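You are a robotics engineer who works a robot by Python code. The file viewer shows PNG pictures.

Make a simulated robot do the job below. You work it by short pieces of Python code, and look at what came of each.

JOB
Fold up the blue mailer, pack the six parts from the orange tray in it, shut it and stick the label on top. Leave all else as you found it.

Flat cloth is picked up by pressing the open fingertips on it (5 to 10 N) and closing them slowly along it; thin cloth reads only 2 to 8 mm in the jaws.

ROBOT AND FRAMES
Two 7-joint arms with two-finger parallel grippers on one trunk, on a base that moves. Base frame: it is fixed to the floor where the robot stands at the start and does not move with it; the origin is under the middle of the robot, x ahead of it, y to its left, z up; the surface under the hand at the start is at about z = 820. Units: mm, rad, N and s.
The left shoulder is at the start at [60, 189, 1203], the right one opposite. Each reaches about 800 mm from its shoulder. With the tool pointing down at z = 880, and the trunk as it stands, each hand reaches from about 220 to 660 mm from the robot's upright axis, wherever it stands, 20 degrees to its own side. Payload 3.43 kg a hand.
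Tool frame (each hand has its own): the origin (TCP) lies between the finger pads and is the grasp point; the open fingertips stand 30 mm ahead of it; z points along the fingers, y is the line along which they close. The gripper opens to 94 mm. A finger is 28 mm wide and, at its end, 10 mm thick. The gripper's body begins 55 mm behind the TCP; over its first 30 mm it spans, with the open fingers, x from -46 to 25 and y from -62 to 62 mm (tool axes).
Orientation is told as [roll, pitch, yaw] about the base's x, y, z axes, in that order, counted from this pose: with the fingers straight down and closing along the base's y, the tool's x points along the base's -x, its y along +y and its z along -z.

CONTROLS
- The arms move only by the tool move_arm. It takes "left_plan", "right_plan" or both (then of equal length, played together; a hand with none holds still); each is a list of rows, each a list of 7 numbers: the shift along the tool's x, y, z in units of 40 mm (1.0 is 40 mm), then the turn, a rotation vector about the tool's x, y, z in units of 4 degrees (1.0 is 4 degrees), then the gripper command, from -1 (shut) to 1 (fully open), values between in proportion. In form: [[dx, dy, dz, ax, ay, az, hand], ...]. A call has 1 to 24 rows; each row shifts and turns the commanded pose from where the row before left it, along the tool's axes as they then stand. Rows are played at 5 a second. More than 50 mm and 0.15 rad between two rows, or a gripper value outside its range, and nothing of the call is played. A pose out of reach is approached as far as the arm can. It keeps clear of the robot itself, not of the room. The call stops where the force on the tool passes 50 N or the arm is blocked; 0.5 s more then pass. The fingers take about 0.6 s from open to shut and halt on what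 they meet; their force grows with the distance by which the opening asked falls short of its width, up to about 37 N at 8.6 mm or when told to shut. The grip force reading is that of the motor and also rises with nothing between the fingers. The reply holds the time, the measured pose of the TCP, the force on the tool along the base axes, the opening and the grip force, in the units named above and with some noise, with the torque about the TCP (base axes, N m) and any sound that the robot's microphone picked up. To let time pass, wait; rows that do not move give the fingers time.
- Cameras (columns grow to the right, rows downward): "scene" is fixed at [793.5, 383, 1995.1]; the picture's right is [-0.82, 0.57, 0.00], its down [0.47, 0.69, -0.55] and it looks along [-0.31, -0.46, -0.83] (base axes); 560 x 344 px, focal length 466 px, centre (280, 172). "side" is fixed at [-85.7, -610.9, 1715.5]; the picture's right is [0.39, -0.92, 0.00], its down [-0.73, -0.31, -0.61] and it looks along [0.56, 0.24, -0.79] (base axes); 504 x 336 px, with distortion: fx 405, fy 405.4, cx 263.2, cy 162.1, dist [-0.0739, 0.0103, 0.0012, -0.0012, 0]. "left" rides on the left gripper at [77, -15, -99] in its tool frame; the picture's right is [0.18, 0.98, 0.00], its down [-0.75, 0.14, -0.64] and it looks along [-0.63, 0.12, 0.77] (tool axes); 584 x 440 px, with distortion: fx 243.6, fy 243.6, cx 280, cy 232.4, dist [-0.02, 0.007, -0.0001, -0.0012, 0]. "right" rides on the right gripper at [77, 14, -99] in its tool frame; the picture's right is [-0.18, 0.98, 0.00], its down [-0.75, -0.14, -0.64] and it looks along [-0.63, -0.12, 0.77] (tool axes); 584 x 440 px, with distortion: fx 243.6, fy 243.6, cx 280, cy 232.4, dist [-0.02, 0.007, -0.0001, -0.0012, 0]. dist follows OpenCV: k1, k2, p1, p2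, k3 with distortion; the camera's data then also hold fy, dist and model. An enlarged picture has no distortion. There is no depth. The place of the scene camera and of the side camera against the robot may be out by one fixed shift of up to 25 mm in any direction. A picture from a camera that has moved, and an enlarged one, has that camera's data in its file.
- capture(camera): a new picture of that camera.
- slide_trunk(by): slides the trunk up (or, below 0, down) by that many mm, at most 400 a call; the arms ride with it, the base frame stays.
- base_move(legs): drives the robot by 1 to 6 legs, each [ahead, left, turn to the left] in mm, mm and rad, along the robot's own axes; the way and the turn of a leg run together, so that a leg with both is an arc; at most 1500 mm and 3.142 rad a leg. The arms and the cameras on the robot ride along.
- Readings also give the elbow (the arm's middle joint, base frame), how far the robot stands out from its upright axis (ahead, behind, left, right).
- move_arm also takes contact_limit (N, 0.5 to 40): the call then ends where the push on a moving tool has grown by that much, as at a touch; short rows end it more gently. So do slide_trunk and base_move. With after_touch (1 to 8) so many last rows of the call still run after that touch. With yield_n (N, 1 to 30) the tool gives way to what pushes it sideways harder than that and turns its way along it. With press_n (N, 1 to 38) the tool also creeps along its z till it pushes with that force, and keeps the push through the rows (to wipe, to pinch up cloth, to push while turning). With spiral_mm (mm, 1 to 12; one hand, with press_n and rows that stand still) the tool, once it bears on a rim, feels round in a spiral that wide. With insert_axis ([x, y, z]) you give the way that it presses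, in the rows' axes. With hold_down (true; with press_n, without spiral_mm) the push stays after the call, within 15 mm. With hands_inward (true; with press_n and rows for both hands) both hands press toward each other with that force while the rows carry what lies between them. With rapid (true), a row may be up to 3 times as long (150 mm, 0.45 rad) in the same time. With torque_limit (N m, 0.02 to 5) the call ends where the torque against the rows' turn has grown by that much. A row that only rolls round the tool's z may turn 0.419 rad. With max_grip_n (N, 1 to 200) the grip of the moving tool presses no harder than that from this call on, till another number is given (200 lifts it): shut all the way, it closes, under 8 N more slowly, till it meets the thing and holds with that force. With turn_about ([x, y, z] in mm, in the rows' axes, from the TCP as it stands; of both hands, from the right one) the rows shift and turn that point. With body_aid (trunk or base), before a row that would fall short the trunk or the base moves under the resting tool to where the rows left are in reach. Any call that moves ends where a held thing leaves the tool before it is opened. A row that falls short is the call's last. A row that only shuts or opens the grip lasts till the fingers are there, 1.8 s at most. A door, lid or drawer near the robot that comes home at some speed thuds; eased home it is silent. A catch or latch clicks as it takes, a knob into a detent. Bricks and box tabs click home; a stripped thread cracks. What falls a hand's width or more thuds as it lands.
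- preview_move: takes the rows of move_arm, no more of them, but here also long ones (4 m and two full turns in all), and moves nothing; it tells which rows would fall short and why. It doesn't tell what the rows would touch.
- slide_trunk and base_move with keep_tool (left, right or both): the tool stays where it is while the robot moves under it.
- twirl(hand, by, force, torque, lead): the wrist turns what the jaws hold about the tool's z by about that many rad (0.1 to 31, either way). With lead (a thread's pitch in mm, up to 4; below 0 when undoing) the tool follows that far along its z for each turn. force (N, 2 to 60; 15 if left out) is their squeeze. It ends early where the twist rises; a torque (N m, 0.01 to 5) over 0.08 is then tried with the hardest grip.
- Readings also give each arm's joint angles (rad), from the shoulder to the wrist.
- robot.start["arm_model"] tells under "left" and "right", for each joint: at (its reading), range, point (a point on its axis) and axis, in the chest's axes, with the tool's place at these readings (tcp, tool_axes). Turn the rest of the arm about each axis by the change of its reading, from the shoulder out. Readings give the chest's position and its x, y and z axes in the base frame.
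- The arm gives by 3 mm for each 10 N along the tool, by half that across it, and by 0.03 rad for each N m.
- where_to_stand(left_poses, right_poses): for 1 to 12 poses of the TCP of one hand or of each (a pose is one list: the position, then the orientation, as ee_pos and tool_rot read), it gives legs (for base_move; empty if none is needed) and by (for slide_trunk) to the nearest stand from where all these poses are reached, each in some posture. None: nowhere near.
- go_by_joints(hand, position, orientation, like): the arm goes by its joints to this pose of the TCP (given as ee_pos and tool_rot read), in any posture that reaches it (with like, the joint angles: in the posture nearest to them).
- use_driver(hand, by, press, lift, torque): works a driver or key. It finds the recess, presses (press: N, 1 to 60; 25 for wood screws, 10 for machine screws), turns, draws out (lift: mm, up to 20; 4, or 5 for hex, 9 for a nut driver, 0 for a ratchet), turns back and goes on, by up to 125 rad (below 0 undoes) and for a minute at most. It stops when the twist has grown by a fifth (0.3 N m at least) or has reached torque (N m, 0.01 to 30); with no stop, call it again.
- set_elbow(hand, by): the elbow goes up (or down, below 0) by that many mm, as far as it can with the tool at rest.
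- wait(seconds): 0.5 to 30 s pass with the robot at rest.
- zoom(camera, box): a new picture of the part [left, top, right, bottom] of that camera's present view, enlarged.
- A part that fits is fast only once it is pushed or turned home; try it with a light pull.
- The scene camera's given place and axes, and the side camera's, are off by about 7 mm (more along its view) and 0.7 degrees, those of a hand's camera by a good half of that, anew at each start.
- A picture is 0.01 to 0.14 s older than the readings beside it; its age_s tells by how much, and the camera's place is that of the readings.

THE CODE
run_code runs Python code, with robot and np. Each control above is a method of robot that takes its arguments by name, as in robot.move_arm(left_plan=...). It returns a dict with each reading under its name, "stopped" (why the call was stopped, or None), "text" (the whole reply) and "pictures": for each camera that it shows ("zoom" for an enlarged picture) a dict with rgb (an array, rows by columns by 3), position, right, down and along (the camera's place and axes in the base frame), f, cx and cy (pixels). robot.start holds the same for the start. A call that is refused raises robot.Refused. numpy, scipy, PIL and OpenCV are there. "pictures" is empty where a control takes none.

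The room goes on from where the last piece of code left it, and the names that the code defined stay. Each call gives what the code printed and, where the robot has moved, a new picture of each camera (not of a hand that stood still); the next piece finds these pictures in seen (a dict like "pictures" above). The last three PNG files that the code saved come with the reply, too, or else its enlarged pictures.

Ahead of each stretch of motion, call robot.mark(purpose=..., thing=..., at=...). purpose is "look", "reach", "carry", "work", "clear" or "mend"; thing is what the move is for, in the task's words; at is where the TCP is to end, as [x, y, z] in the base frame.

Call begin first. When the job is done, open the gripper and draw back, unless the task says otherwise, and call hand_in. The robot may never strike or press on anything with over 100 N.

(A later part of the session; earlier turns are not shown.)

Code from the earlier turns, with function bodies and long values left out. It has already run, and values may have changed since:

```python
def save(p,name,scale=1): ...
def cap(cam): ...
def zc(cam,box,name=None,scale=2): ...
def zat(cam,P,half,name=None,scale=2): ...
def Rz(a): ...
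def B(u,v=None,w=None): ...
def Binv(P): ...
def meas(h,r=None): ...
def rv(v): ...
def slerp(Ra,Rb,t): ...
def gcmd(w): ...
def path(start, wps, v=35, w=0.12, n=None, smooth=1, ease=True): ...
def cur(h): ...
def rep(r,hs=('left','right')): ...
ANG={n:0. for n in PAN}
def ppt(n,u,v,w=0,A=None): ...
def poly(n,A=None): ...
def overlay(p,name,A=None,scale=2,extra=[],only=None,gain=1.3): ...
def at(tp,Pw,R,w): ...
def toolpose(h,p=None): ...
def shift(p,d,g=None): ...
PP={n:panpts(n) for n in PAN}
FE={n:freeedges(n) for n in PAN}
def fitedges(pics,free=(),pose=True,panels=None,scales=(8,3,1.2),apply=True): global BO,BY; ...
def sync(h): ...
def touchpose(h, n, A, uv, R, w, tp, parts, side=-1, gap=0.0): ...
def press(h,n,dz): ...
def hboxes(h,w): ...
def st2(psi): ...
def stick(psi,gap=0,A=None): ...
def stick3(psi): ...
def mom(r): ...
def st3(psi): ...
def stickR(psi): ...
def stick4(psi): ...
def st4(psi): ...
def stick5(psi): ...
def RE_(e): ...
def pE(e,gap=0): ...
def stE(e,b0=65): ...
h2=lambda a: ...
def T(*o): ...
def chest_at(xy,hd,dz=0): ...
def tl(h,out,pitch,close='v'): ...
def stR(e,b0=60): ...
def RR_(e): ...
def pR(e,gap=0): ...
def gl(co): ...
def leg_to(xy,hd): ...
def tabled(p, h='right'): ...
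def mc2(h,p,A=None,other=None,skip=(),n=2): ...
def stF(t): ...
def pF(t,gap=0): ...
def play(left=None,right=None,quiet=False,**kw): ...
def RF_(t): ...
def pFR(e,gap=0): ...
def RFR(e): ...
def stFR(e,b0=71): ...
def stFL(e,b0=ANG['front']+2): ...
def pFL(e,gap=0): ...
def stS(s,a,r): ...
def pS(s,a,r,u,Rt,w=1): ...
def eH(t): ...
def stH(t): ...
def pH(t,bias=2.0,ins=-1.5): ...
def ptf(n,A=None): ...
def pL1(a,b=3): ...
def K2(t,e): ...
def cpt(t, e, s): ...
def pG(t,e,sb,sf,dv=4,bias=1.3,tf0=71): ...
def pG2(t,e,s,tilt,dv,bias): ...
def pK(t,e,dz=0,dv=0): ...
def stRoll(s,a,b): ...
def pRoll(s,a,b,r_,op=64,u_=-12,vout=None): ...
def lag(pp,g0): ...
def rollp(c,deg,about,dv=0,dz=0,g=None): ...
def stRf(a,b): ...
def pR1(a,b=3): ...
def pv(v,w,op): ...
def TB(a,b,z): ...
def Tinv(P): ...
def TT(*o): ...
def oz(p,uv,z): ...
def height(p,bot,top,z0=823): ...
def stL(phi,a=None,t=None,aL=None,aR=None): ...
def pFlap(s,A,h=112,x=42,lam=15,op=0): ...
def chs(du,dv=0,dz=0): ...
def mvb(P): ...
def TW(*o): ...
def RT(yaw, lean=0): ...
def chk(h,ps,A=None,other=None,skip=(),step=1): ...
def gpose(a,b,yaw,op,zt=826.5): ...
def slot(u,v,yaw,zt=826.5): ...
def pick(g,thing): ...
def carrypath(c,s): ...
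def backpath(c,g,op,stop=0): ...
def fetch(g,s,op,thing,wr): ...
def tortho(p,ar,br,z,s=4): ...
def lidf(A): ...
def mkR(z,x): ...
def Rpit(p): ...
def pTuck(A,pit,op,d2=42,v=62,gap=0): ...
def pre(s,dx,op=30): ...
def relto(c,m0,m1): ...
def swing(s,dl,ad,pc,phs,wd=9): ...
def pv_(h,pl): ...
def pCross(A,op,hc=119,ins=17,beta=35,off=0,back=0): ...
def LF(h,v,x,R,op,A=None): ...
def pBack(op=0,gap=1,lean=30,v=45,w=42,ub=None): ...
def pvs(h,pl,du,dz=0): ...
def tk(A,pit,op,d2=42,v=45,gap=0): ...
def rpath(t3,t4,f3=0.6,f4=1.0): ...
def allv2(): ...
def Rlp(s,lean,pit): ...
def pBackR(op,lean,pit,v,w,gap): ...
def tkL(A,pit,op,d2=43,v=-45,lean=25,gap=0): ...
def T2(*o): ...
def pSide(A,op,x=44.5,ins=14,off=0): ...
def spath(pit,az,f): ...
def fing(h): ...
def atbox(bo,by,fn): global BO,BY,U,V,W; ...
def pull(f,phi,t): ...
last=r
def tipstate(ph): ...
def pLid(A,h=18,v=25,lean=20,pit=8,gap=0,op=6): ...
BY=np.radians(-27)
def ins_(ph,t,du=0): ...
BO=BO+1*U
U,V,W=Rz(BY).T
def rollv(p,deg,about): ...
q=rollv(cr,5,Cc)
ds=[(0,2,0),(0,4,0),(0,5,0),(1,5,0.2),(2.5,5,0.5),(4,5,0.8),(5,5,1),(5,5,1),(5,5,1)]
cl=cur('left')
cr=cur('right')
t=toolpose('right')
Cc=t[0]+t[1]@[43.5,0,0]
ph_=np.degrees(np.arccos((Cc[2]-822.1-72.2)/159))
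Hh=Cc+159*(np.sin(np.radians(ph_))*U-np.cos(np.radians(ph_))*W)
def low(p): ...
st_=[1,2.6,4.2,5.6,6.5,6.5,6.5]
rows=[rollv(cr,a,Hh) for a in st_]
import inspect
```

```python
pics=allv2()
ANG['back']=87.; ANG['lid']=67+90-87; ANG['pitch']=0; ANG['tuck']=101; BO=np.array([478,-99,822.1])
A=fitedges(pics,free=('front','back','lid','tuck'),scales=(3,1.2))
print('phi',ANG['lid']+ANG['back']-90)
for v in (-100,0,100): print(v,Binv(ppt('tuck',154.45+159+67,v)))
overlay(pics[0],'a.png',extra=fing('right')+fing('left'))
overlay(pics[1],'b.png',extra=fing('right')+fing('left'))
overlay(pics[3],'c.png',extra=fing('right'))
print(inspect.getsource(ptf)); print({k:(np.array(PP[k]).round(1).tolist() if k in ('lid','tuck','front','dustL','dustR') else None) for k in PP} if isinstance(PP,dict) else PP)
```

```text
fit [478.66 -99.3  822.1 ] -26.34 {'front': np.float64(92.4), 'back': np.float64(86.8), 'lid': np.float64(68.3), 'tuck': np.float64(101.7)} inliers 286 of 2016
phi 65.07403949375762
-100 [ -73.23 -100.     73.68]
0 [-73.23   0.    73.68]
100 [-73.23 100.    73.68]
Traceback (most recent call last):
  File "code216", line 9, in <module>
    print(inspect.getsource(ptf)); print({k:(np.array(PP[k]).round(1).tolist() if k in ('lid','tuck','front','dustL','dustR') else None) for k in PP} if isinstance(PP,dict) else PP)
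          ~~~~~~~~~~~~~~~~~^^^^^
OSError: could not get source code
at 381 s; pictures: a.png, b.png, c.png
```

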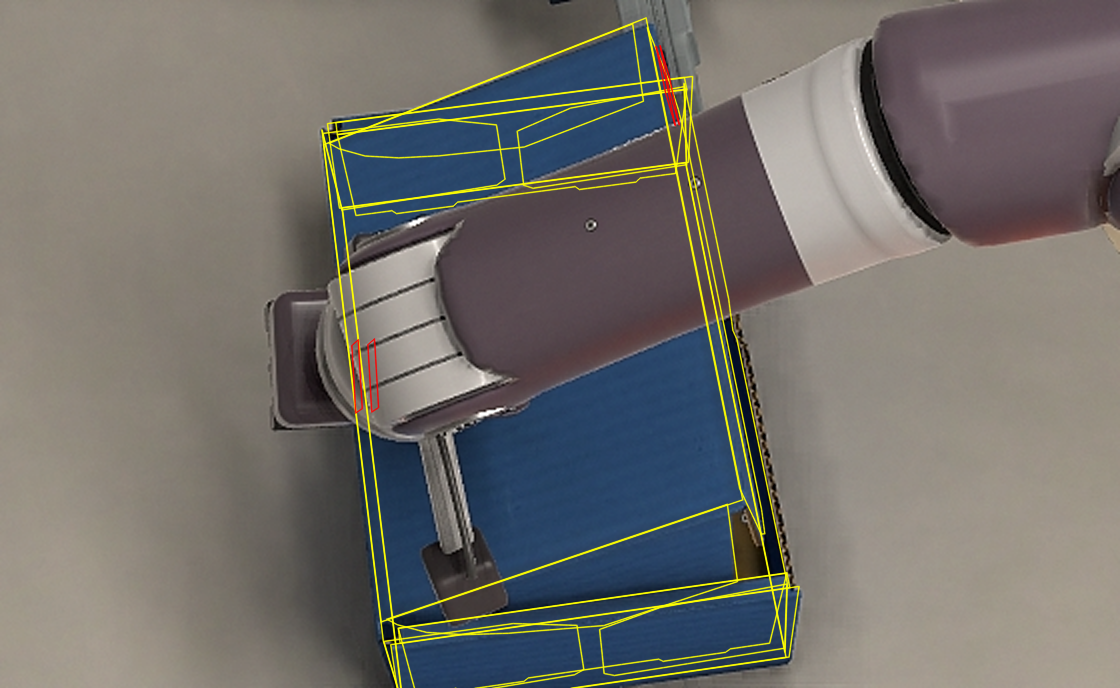

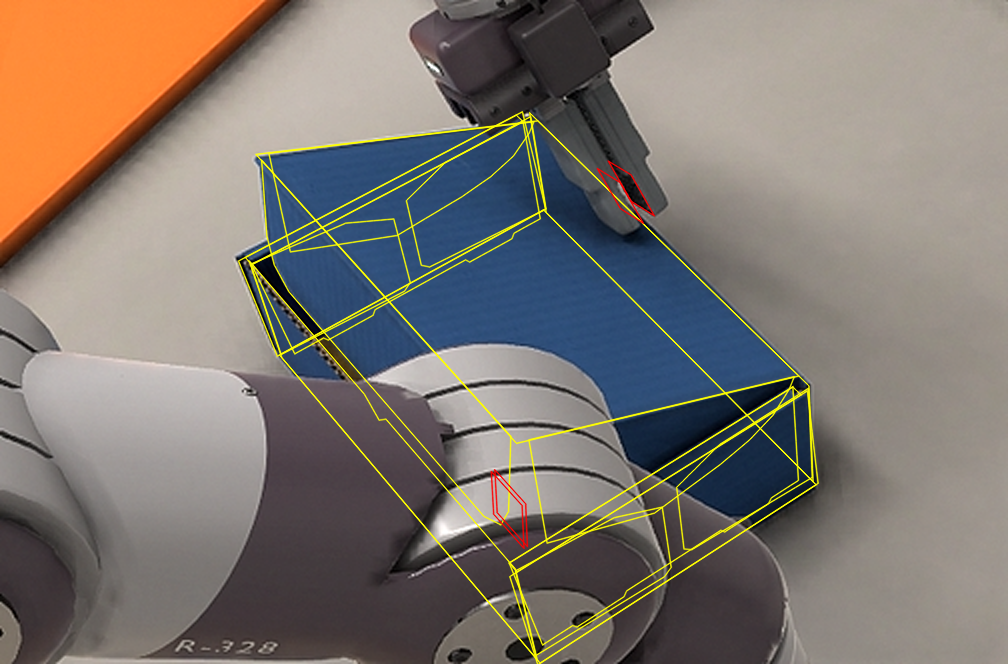

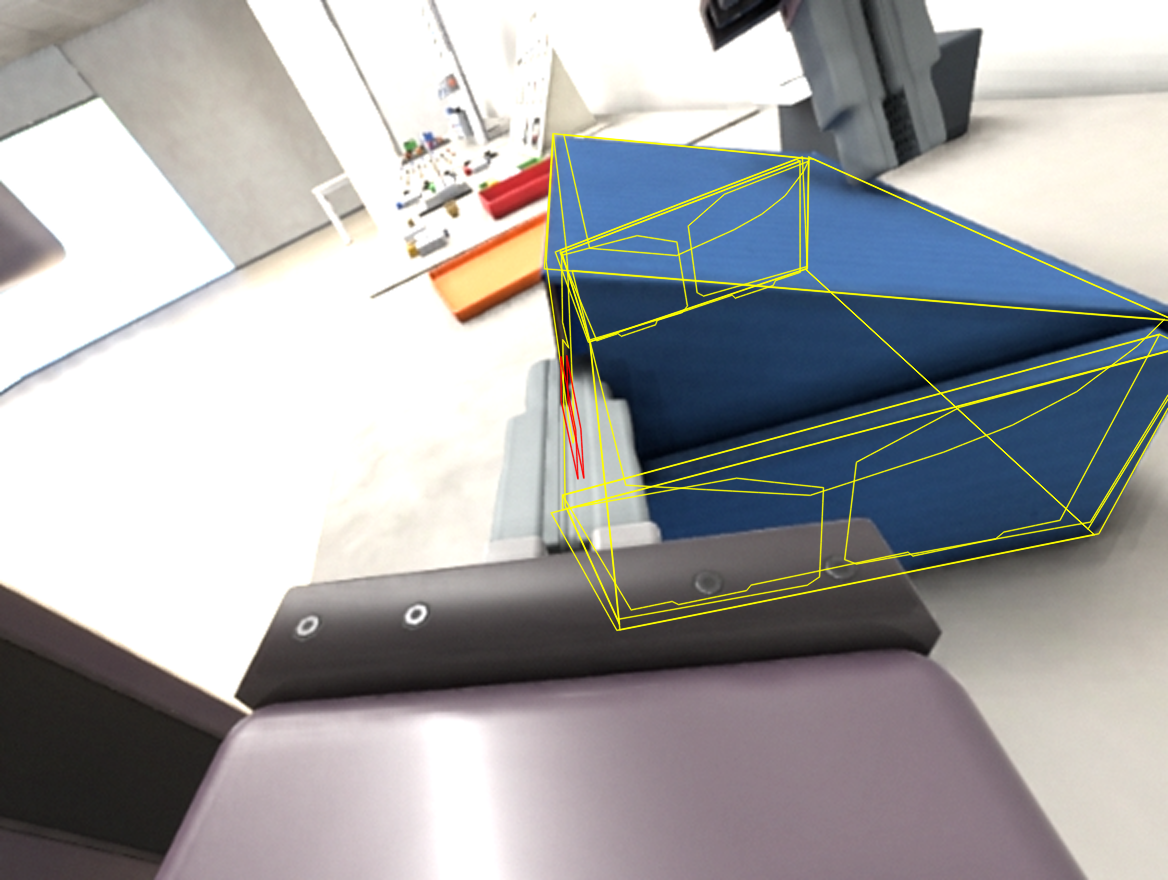

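```python
Pc=B(-76,108,74)
za=zat('side',Pc,22,'a.png'); zb=zat('scene',Pc,26,'b.png')
print(FE['tuck'][:3] if 'tuck' in FE else None); print(Binv(poly('tuck')).round(1)); print(Binv(poly('front')).round(1)); print(Binv(poly('lid')).round(1))
overlay(za,'c.png',only=['tuck','front','lid'])
```

```text
[[316.05 109.4   -0.3 ]
 [321.22 109.4   -0.3 ]
 [326.39 109.4   -0.3 ]]
[[ -58.6  109.4  139.1]
 [ -69.3  109.4   93.8]
 [ -72.5  103.4   80.2]
 [ -74.1   89.5   73.4]
 [ -74.1  -89.5   73.4]
 [ -72.5 -103.4   80.2]
 [ -69.3 -109.4   93.8]
 [ -58.6 -109.4  139.1]]
[[ -81.5  122.3   -0.8]
 [ -78.5  122.3   71.8]
 [ -78.5    9.9   71.8]
 [ -78.9   -0.    61.8]
 [ -78.9   -0.    61.8]
 [ -78.5   -9.9   71.8]
 [ -78.5 -122.3   71.8]
 [ -81.5 -122.3   -0.8]]
[[  85.6  114.4   72. ]
 [ -58.9  114.4  139.2]
 [ -58.9 -114.4  139.2]
 [  85.6 -114.4   72. ]]
at 381 s; pictures: a.png, b.png, c.png
```

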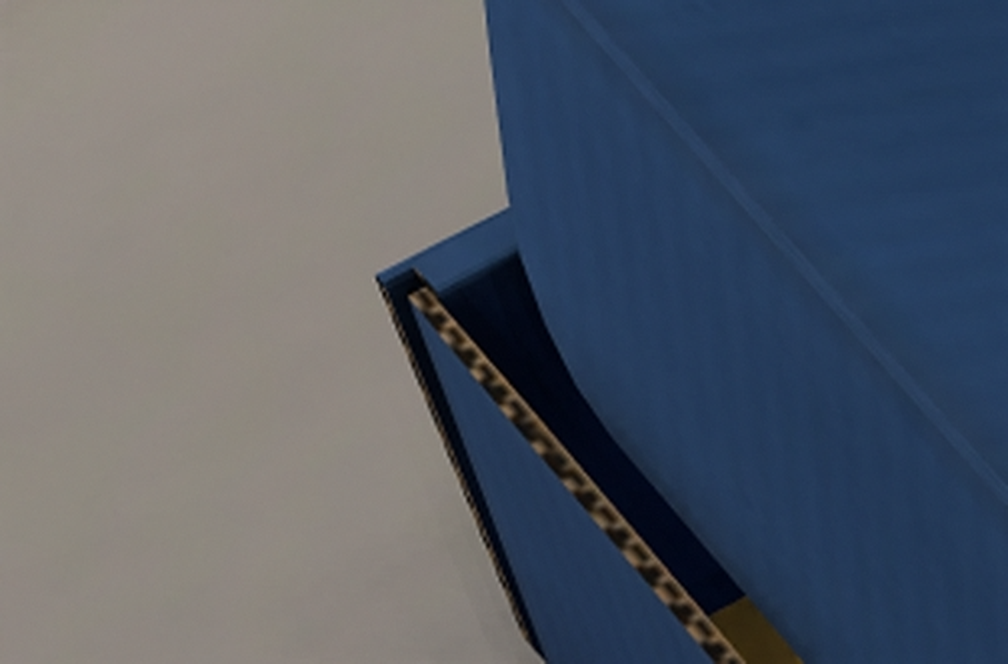

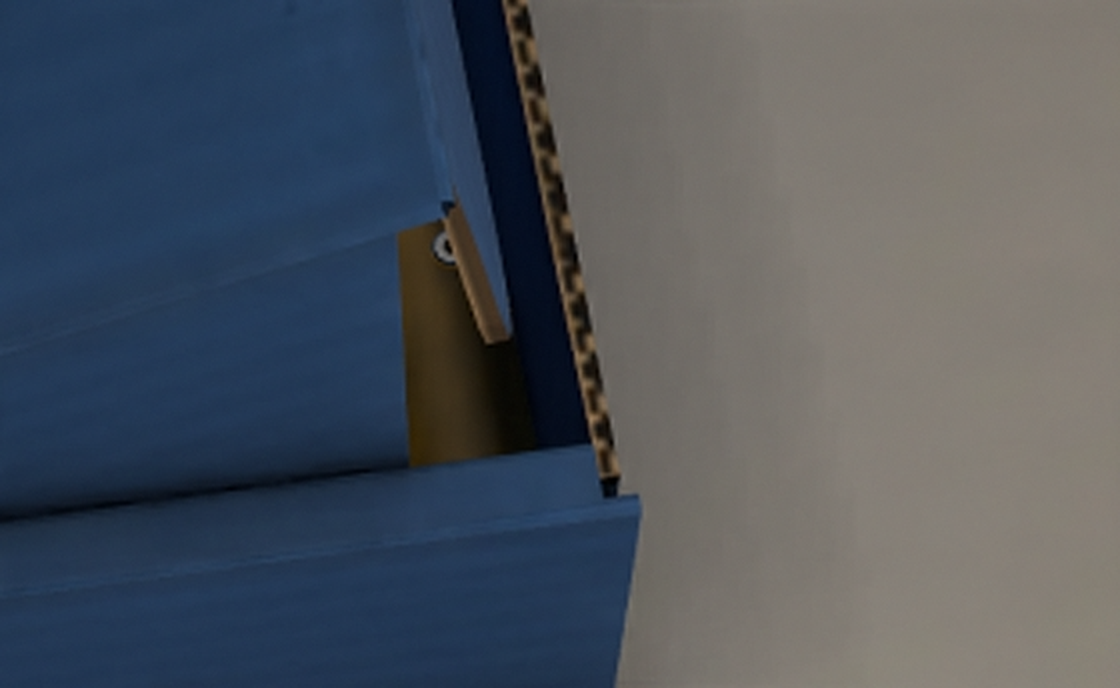

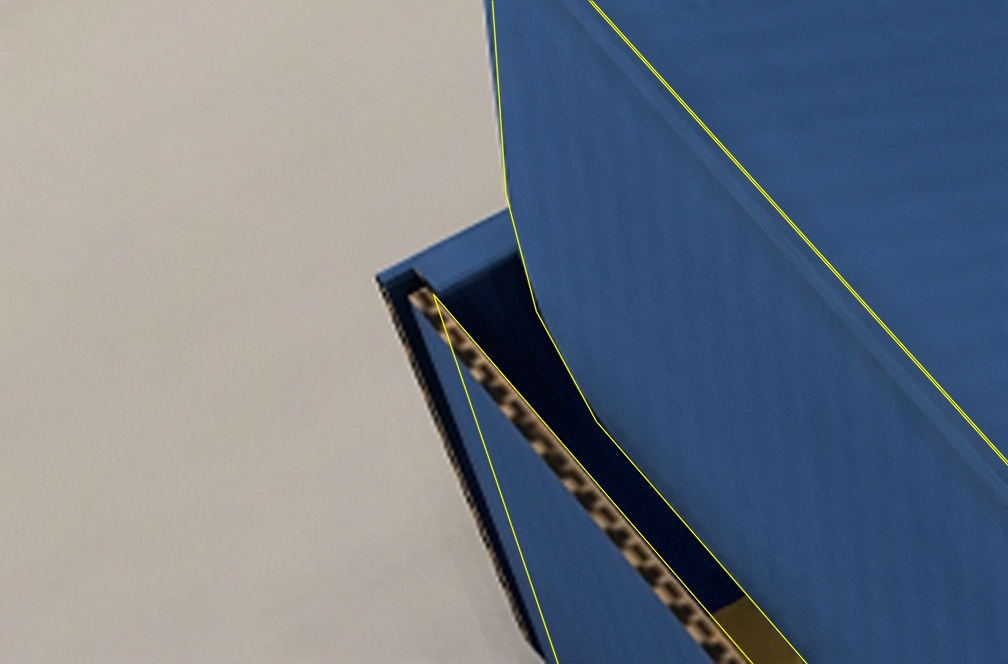

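```python
U,V,W=Rz(BY).T
Hh=ppt('lid',154.45,0,-0.75); print('hinge',Binv(Hh))
cr=cur('right'); cl=cur('left')
print(Binv(cr[0]),Binv(meas('right')[0]),Binv(cl[0]),Binv(meas('left')[0]))
t1_=rollv(cr,1.5,Hh); print(Binv(t1_[0]))
for f_ in fing('right'): print(Binv(f_).round(1))
print(mc2('right',t1_,n=4))
print(pv_('right',[rollv(cr,0.75,Hh),t1_])[:300])
rep(last)
```

```text
hinge [85.6   0.   72.04]
[ -66.   -123.74   92.91] [ -69.11 -126.27   92.4 ] [ 77.16  24.93 104.8 ] [ 79.06  24.08 111.9 ]
[ -66.5  -123.74   88.93]
[[ -69.7 -120.9   79.5]
 [ -69.8  -95.9   79.2]
 [ -64.9  -95.6  106.8]
 [ -64.8 -120.6  107.1]]
[[ -71.5 -120.9   79.8]
 [ -71.6  -95.9   79.6]
 [ -66.7  -95.6  107.1]
 [ -66.6 -120.6  107.4]]
f-/tuck -5 f+/dustR -1 F+/spineR 0 F+/outR 0
every row is in reach
t 380.6 stopped: None {'left_mean force': [-0.71, 3.78, 16.61], 'right_mean force': [-3.95, -4.81, -2.94], "left joints allow a turn about the tool's z of": [4.363, -1.745], "right joints allow a turn about the tool's z of": [5.934, -0.175], 'stops so far': '3, the hardest at 70 N'}
  left P [ 560.2 -112.8  934. ] cmd-P [-1.33  1.6  -7.1 ] dR 0.2 F [0.8, 4.2, 16.1] T [0.19, 0.12, -0.02] w 6.7 0.2 q [-0.32  1.24  0.16  0.74 -2.61 -0.9   1.28]
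  right P [ 360.7 -181.8  914.5] cmd-P [3.91 0.89 0.51] dR 0.6 F [-3.9, -4.7, -3.1] T [-0.19, 0.61, -0.07] w 1.8 36.5 q [ 0.57  1.13  0.79  1.05 -1.89 -1.61 -2.8 ]
at 381 s; pictures: scene, side
```

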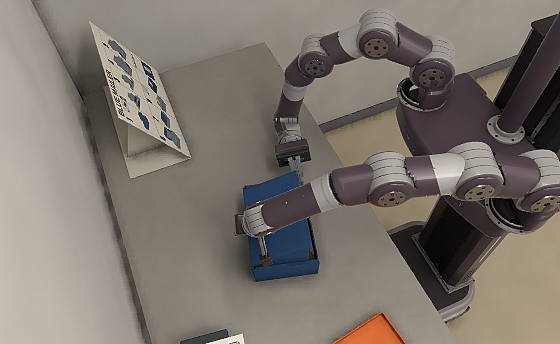

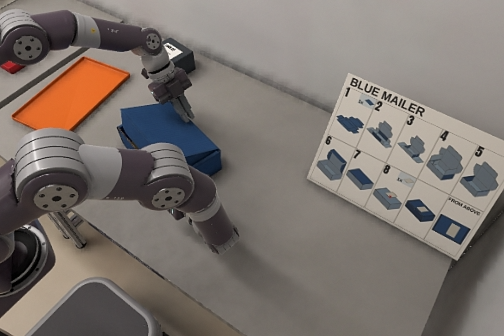

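```python
robot.mark(purpose='work',thing='blue mailer: lead the tuck flap in behind the front wall',at=[float(a) for a in t1_[0]])
r=play(right=[rollv(cr,0.5,Hh),rollv(cr,1.0,Hh),rollv(cr,1.5,Hh),rollv(cr,1.8,Hh)],contact_limit=5)
rep(r)
za=zat('side',Pc,22,'a.png'); zb=zat('scene',Pc,26,'b.png'); overlay(cap('right'),'c.png',extra=fing('right'))
print(Binv(meas('right')[0]))
```

```text
t 381.6 stopped: None {"right joints allow a turn about the tool's z of": [5.934, -0.175], 'stops so far': '3, the hardest at 70 N'}
  right P [ 361.  -182.4  911.7] cmd-P [ 3.09  1.75 -1.47] dR 1.0 F [-0.9, -2.5, 0.1] T [0.1, 0.74, -0.08] w 1.8 36.8 q [ 0.57  1.14  0.79  1.04 -1.89 -1.61 -2.83]
t 381.6 stopped: None {"right joints allow a turn about the tool's z of": [5.934, -0.175], 'stops so far': '3, the hardest at 70 N'}
  left P [ 560.2 -112.7  933.7] cmd-P [-1.33  1.5  -6.8 ] dR 0.1 F [-0.4, 2.4, 14.7] T [0.16, 0.13, -0.01] w 6.8 0.1 q [-0.32  1.24  0.16  0.74 -2.61 -0.9   1.28]
  right P [ 361.  -182.4  911.7] cmd-P [ 3.09  1.75 -1.47] dR 1.0 F [-0.9, -2.5, 0.1] T [0.1, 0.74, -0.08] w 1.8 36.8 q [ 0.57  1.14  0.79  1.04 -1.89 -1.61 -2.83]
[ -68.58 -126.68   89.6 ]
at 382 s; pictures: scene, right, side, a.png, b.png, c.png
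```

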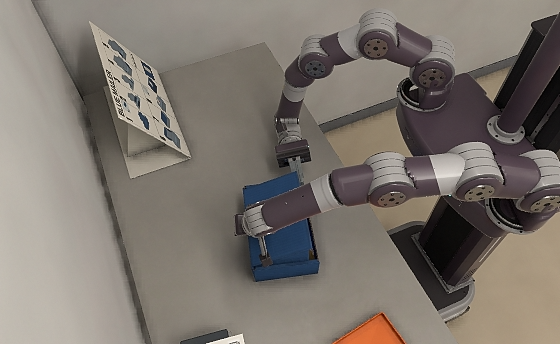

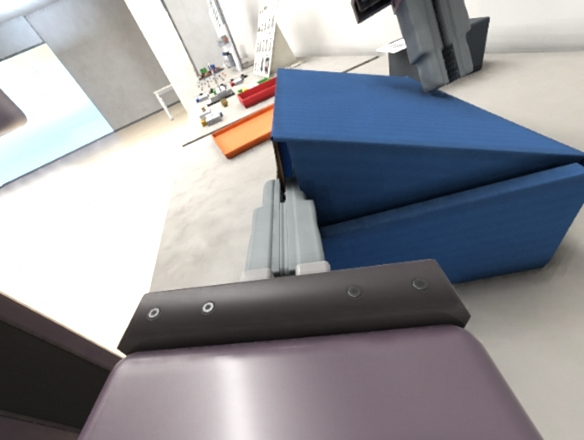

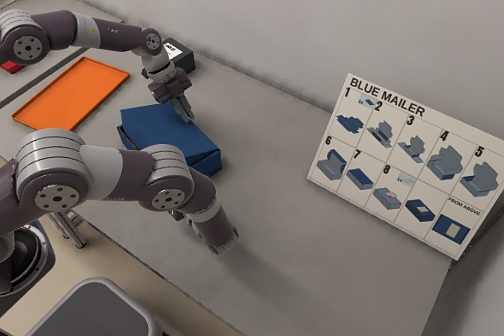

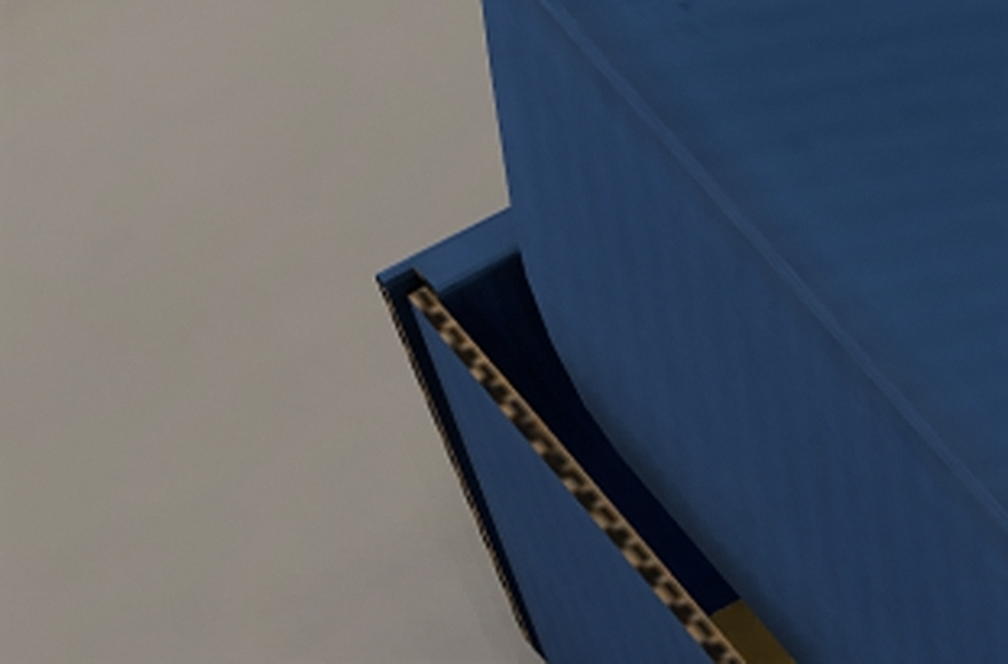

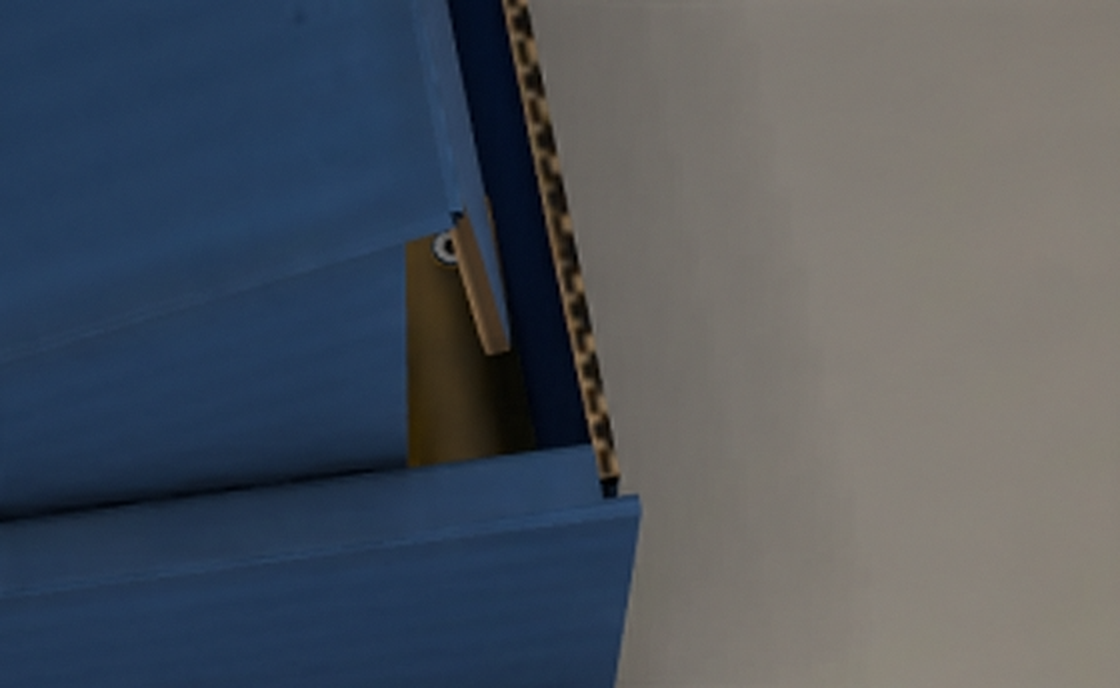

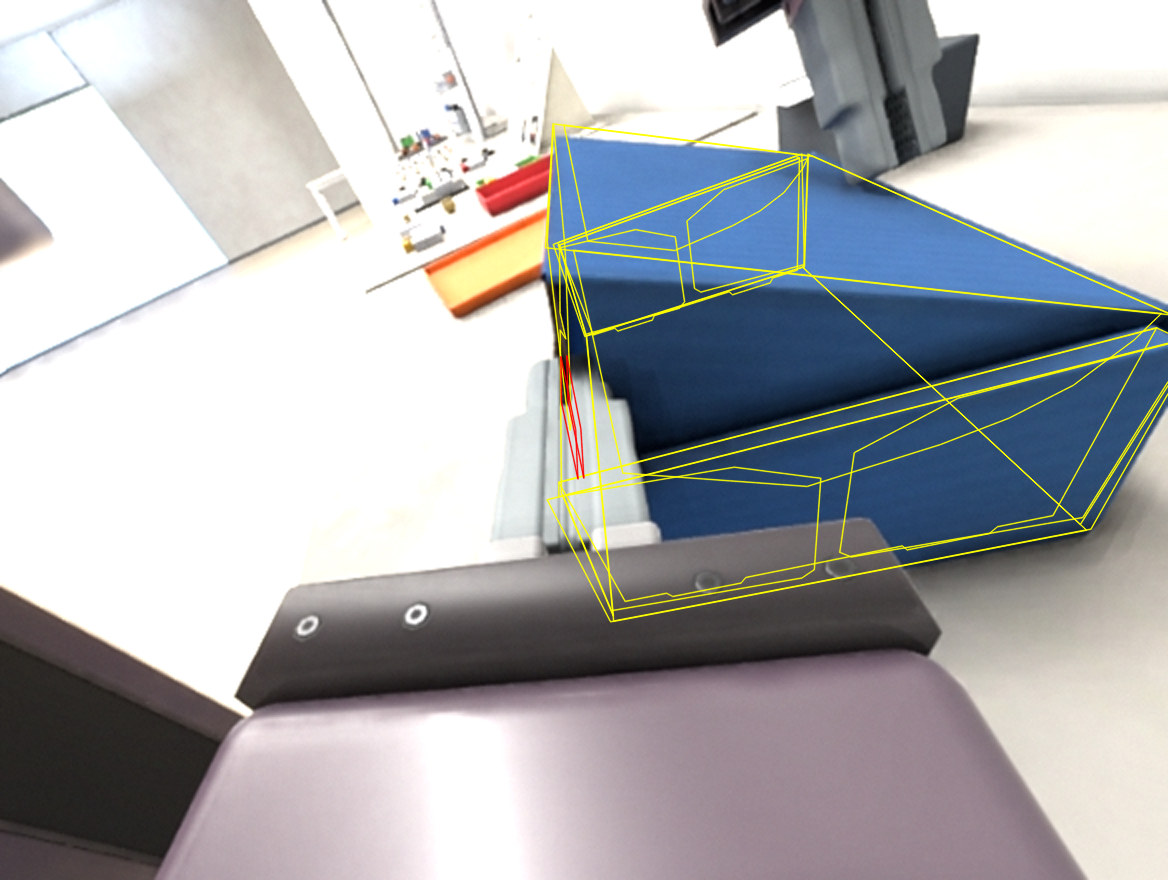

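```python
cr=cur('right'); cl=cur('left'); mr=meas('right')
print(Binv(cr[0]),Binv(mr[0]))
l1=shift(cl,[0,0,-3])
# right: keep the inner finger where it is, let the outer one give
r1=(mr[0]+0.5*(cr[0]-mr[0])-2.0*U+1.0*W, slerp(cr[1],mr[1],0.7), gcmd(6.0))
robot.mark(purpose='work',thing='blue mailer: let the tuck flap slide in behind the front wall',at=[float(a) for a in r1[0]])
r=play(left=[l1,l1,l1,l1,l1],right=[cr,(0.5*(cr[0]+r1[0]),slerp(cr[1],r1[1],0.5),gcmd(6)),r1,r1,r1])
rep(r)
za=zat('side',Pc,22,'a.png'); zb=zat('scene',Pc,26,'b.png'); overlay(cap('right'),'c.png',extra=fing('right'))
print(Binv(meas('right')[0]))
```

```text
[ -66.58 -123.74   88.13] [ -68.58 -126.68   89.6 ]
t 382.7 stopped: None {'left_mean force': [1.3, 2.77, 21.6], 'right_mean force': [1.98, -3.05, -0.03], "left joints allow a turn about the tool's z of": [4.363, -1.745], "right joints allow a turn about the tool's z of": [5.934, -0.175], 'stops so far': '3, the hardest at 70 N'}
  left P [ 561.3 -110.6  934.6] cmd-P [ -2.43  -0.6  -10.7 ] dR 0.6 F [1.6, 3.4, 21.2] T [0.19, 0.1, -0.01] w 6.6 0.1 q [-0.32  1.25  0.16  0.74 -2.61 -0.89  1.28]
  right P [ 359.2 -180.7  912. ] cmd-P [ 1.55  0.06 -0.03] dR 0.2 F [2.8, -2.9, -0.6] T [-0.06, 0.11, -0.01] w 7.1 4.2 q [ 0.58  1.13  0.8   1.05 -1.89 -1.61 -2.84]
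t 382.7 stopped: None {'left_mean force': [1.3, 2.77, 21.6], 'right_mean force': [1.98, -3.05, -0.03], "left joints allow a turn about the tool's z of": [4.363, -1.745], "right joints allow a turn about the tool's z of": [5.934, -0.175], 'stops so far': '3, the hardest at 70 N'}
  left P [ 561.3 -110.6  934.6] cmd-P [ -2.43  -0.6  -10.7 ] dR 0.6 F [1.6, 3.4, 21.2] T [0.19, 0.1, -0.01] w 6.6 0.1 q [-0.32  1.25  0.16  0.74 -2.61 -0.89  1.28]
  right P [ 359.2 -180.7  912. ] cmd-P [ 1.55  0.06 -0.03] dR 0.2 F [2.8, -2.9, -0.6] T [-0.06, 0.11, -0.01] w 7.1 4.2 q [ 0.58  1.13  0.8   1.05 -1.89 -1.61 -2.84]
[ -70.94 -125.95   89.9 ]
at 383 s; pictures: scene, right, side, a.png, b.png, c.png
```

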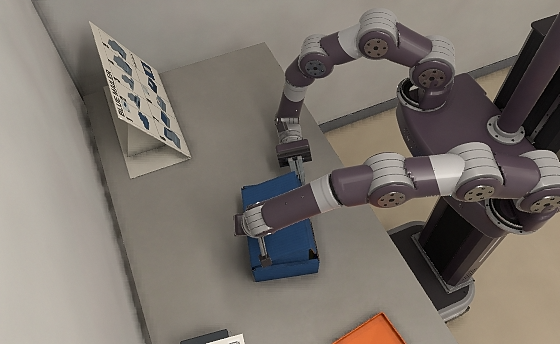

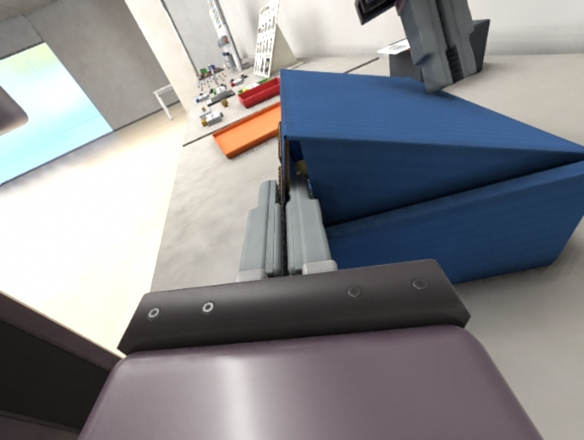

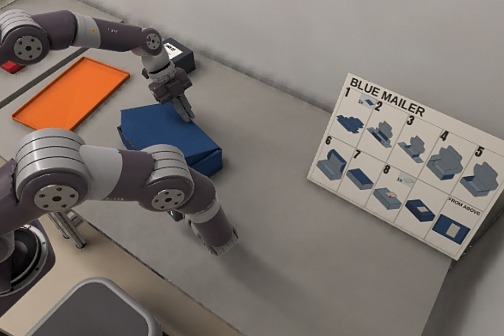

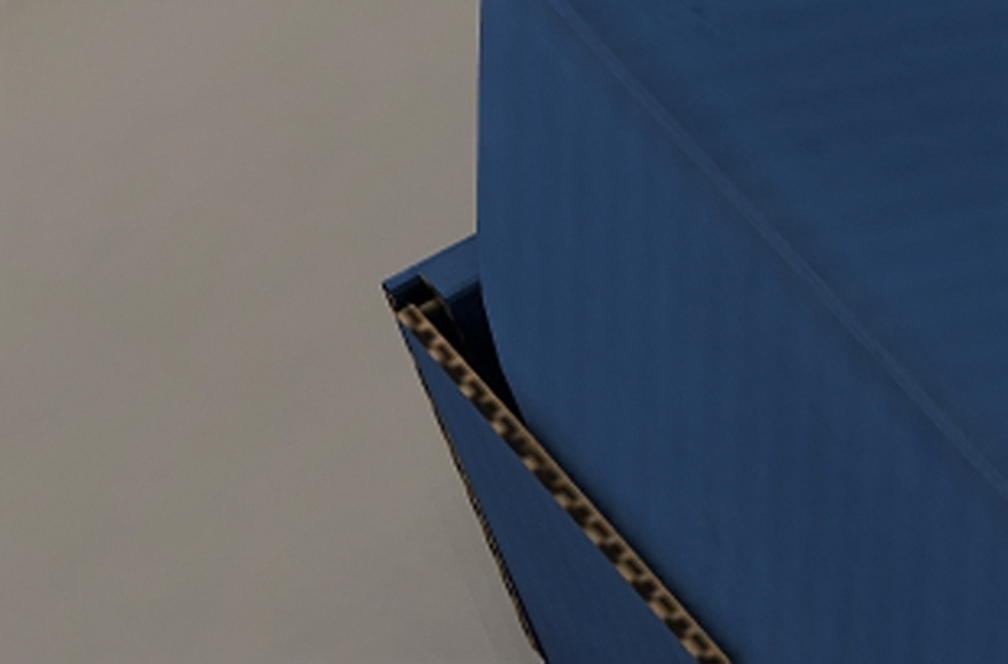

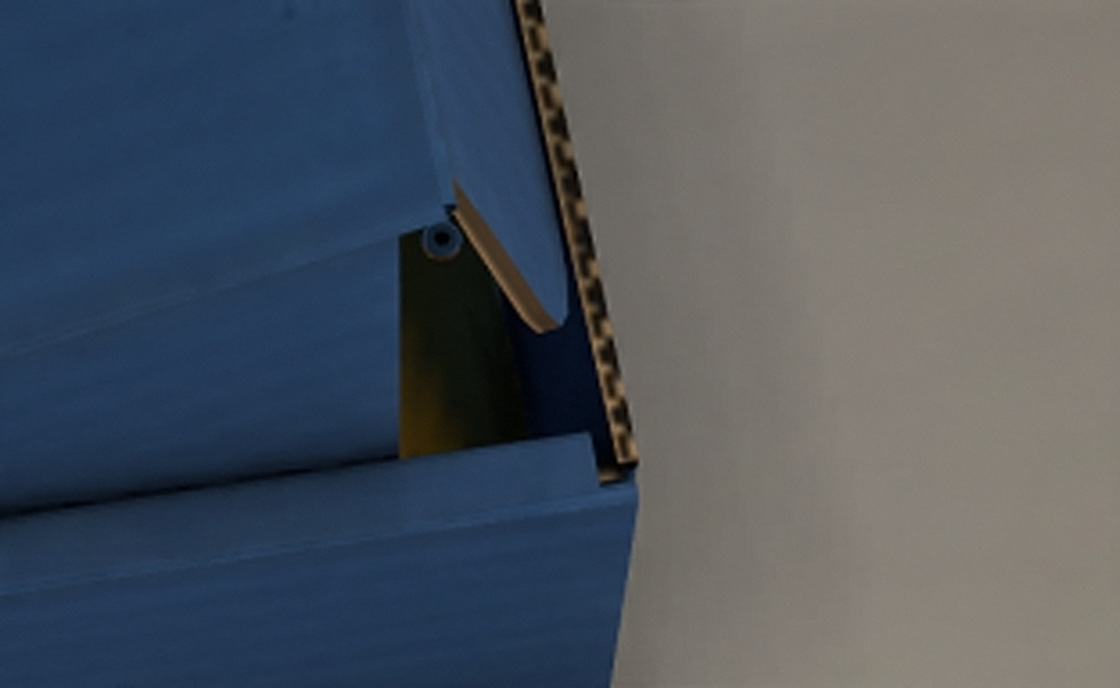

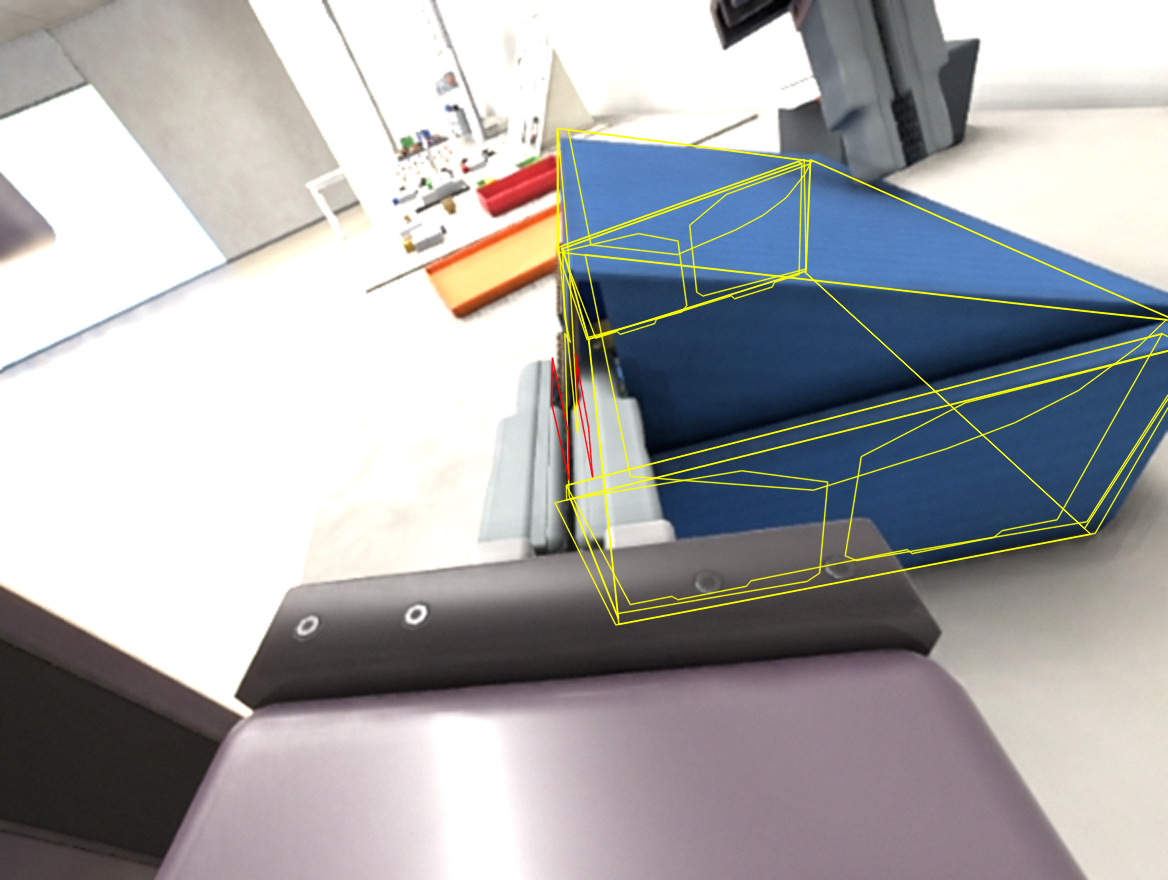

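```python
cr=cur('right'); cl=cur('left')
w1=shift(cr,-12*V-0.5*U+0.7*W,gcmd(6.5)); w2=shift(cr,-32*V-0.5*U+3*W,gcmd(6.5))
pl=[shift(cr,-4*V-0.3*U+0.4*W,gcmd(6.5)),w1,shift(cr,-22*V-0.5*U+1.5*W,gcmd(6.5)),w2]
print(pv_('right',pl)[:200])
robot.mark(purpose='clear',thing='blue mailer: let go of the tuck flap',at=[float(a) for a in w2[0]])
r=play(right=pl,contact_limit=12)
rep(r)
za=zat('side',Pc,22,'a.png'); zb=zat('scene',Pc,26,'b.png')
pics=allv2(); ANG['lid']=70; ANG['tuck']=93; ANG['front']=89.5
A=fitedges(pics,free=('front','back','lid','tuck'),scales=(3,1.2)); U,V,W=Rz(BY).T
print('phi',ANG['lid']+ANG['back']-90, Binv(ppt('tuck',154.45+159+67,0)))
overlay(pics[3],'c.png',extra=fing('right'))
```

```text
every row is in reach
t 384.1 stopped: stopped in row 3 (right hand): the force on the tool changed by as much as was asked; the commanded pose now lies on the row's line, as far along as the tool got {"right joints allow a turn about the tool's z of": [5.934, -0.175], 'stops so far': '3, the hardest at 70 N', 'stopped in row 3 (right hand)': "the force on the tool changed by as much as was asked; the commanded pose now lies on the row's line, as far along as the tool got"}
  right P [ 355.2 -189.6  911.8] cmd-P [ -9.09 -19.49   3.17] dR 0.4 F [-1.4, -2.3, 0.2] T [0.04, 0.12, -0.01] w 7.1 4.3 q [ 0.6   1.13  0.79  1.04 -1.92 -1.62 -2.83]
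t 384.1 stopped: stopped in row 3 (right hand): the force on the tool changed by as much as was asked; the commanded pose now lies on the row's line, as far along as the tool got {"right joints allow a turn about the tool's z of": [5.934, -0.175], 'stops so far': '3, the hardest at 70 N', 'stopped in row 3 (right hand)': "the force on the tool changed by as much as was asked; the commanded pose now lies on the row's line, as far along as the tool got"}
  left P [ 559.7 -113.   936.3] cmd-P [ -0.83   1.8  -12.4 ] dR 0.4 F [-0.7, 1.8, 5.3] T [0.05, 0.09, -0.04] w 7.1 0.8 q [-0.33  1.24  0.16  0.75 -2.6  -0.9   1.28]
  right P [ 355.2 -189.6  911.8] cmd-P [0. 0. 0.] dR 0.0 F [-1.4, -2.3, 0.2] T [0.04, 0.12, -0.01] w 7.1 4.3 q [ 0.6   1.13  0.79  1.04 -1.92 -1.62 -2.83]
fit [482.83 -97.21 822.1 ] -24.37 {'front': np.float64(85.9), 'back': np.float64(87.4), 'lid': np.float64(70.4), 'tuck': np.float64(91.4)} inliers 335 of 2030
phi 67.85092088725995 [-85.52  -0.    69.14]
at 384 s; pictures: scene, right, side, a.png, b.png, c.png
```

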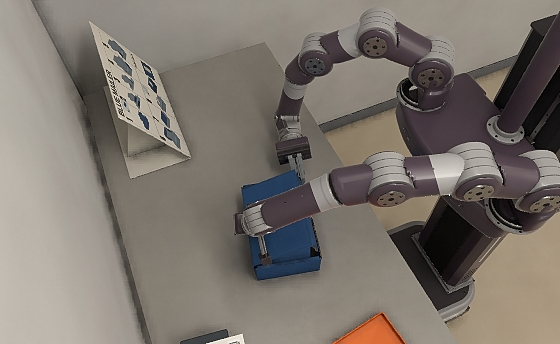

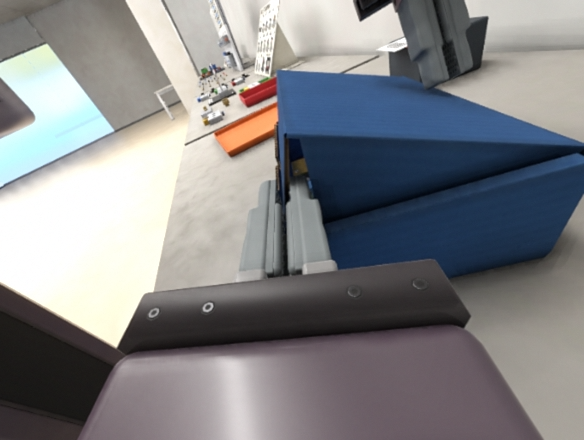

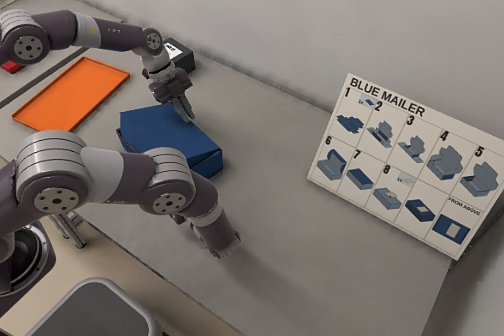

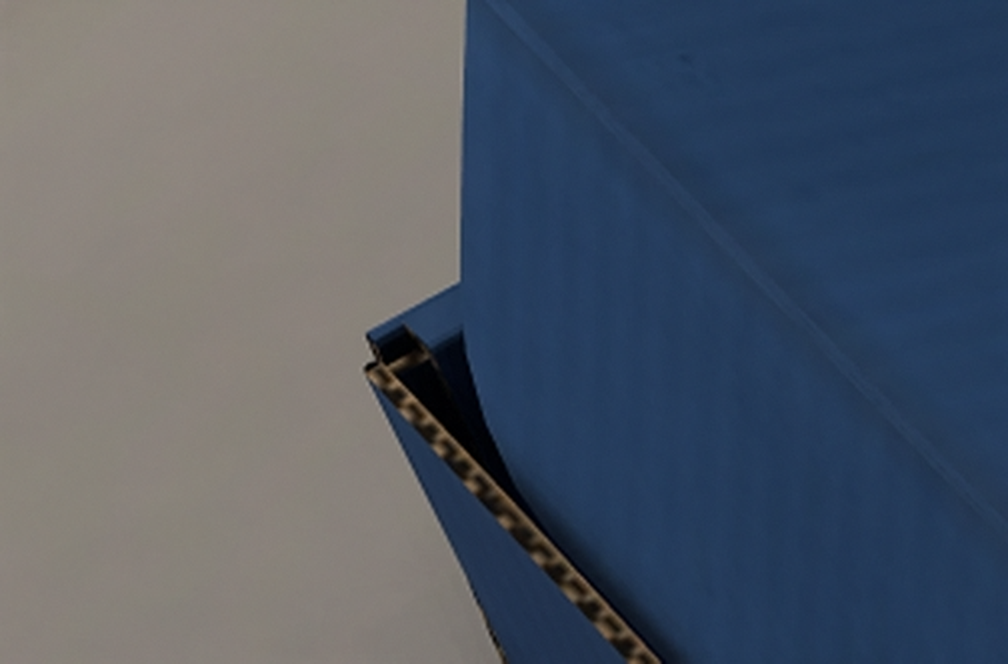

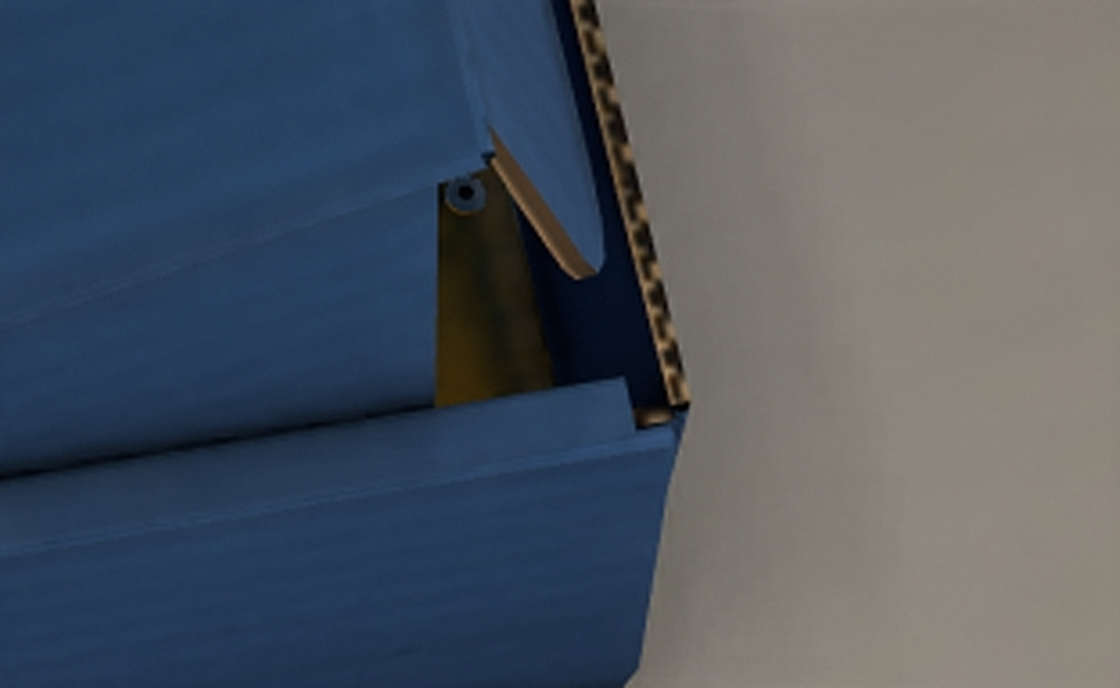

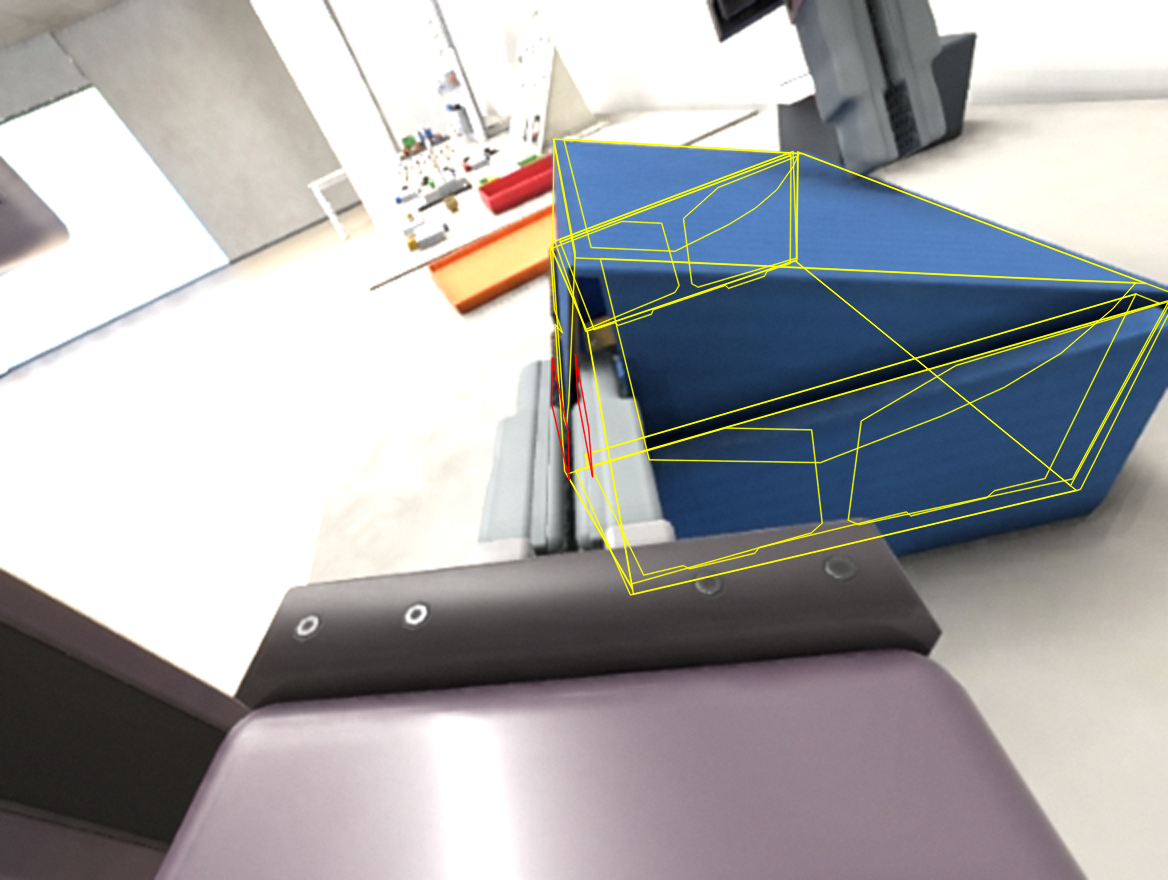

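```python
sync('left'); sync('right')
print(last['text'][-900:])
print(T2((za,(368,333)),(zb,(675,428))) if False else '')
best=None
BOs,BYs,As=BO.copy(),BY,dict(ANG)
for du,dv,dy in [(0,-6,-26.3),(-3,-6,-26.3),(-2,-7,-25.5),(-2,-7,-27.3)]:
    BY=np.radians(dy); BO=np.array([478.66,-99.3,822.1])+Rz(BY)@[du,dv,0]; ANG.update(dict(front=87,back=88,lid=70,tuck=93))
    fitedges(pics,free=('front','back','lid','tuck'),scales=(2,1.0))
```

```text
1.241, 0.157, 0.747, -2.601, -0.902, 1.285]
left_elbow: [358.6, 100.3, 1242.2]
right_ee_pos: [355.2, -189.6, 911.8]
right_tool_rot: [-1.497, 1.416, 2.761]
right_force: [-1.4, -2.3, 0.2]
right_ft_torque: [0.04, 0.12, -0.01]
right_gripper_width: 7.1
right_grasp_force: 4.3
right_joint angles: [0.599, 1.131, 0.794, 1.044, -1.92, -1.618, -2.826]
right_elbow: [206.5, -314.2, 1174.4]
right joints allow a turn about the tool's z of: [5.934, -0.175]
trunk travel left (down, up): [-768.0, 222.0]
robot x, y, heading: [-5.0, 88.6, -0.21]
stands out: [647.0, 256.0, 270.0, 439.0]
chest position: [-4.0, 84.5, 1194.4]
chest axes: [[0.9785, -0.2064, -0.0016], [0.2064, 0.9785, 0.0013], [0.0012, -0.0016, 1.0]]
stops so far: 3, the hardest at 70 N
stopped in row 3 (right hand): the force on the tool changed by as much as was asked; the commanded pose now lies on the row's line, as far along as the tool got

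fit [ 471.75 -106.59  822.1 ] -24.98 {'front': np.float64(91.7), 'back': np.float64(83.4), 'lid': np.float64(74.2), 'tuck': np.float64(92.0)} inliers 299 of 1946
fit [ 472.66 -106.17  822.1 ] -24.7 {'front': np.float64(91.0), 'back': np.float64(83.5), 'lid': np.float64(77.1), 'tuck': np.float64(89.2)} inliers 292 of 1951
fit [ 471.75 -106.59  822.1 ] -24.98 {'front': np.float64(91.7), 'back': np.float64(83.4), 'lid': np.float64(74.2), 'tuck': np.float64(92.0)} inliers 299 of 1946
fit [ 471.76 -106.59  822.1 ] -24.98 {'front': np.float64(91.7), 'back': np.float64(83.4), 'lid': np.float64(74.2), 'tuck': np.float64(92.0)} inliers 299 of 1946
at 384 s; pictures: none, as the robot has not moved
```

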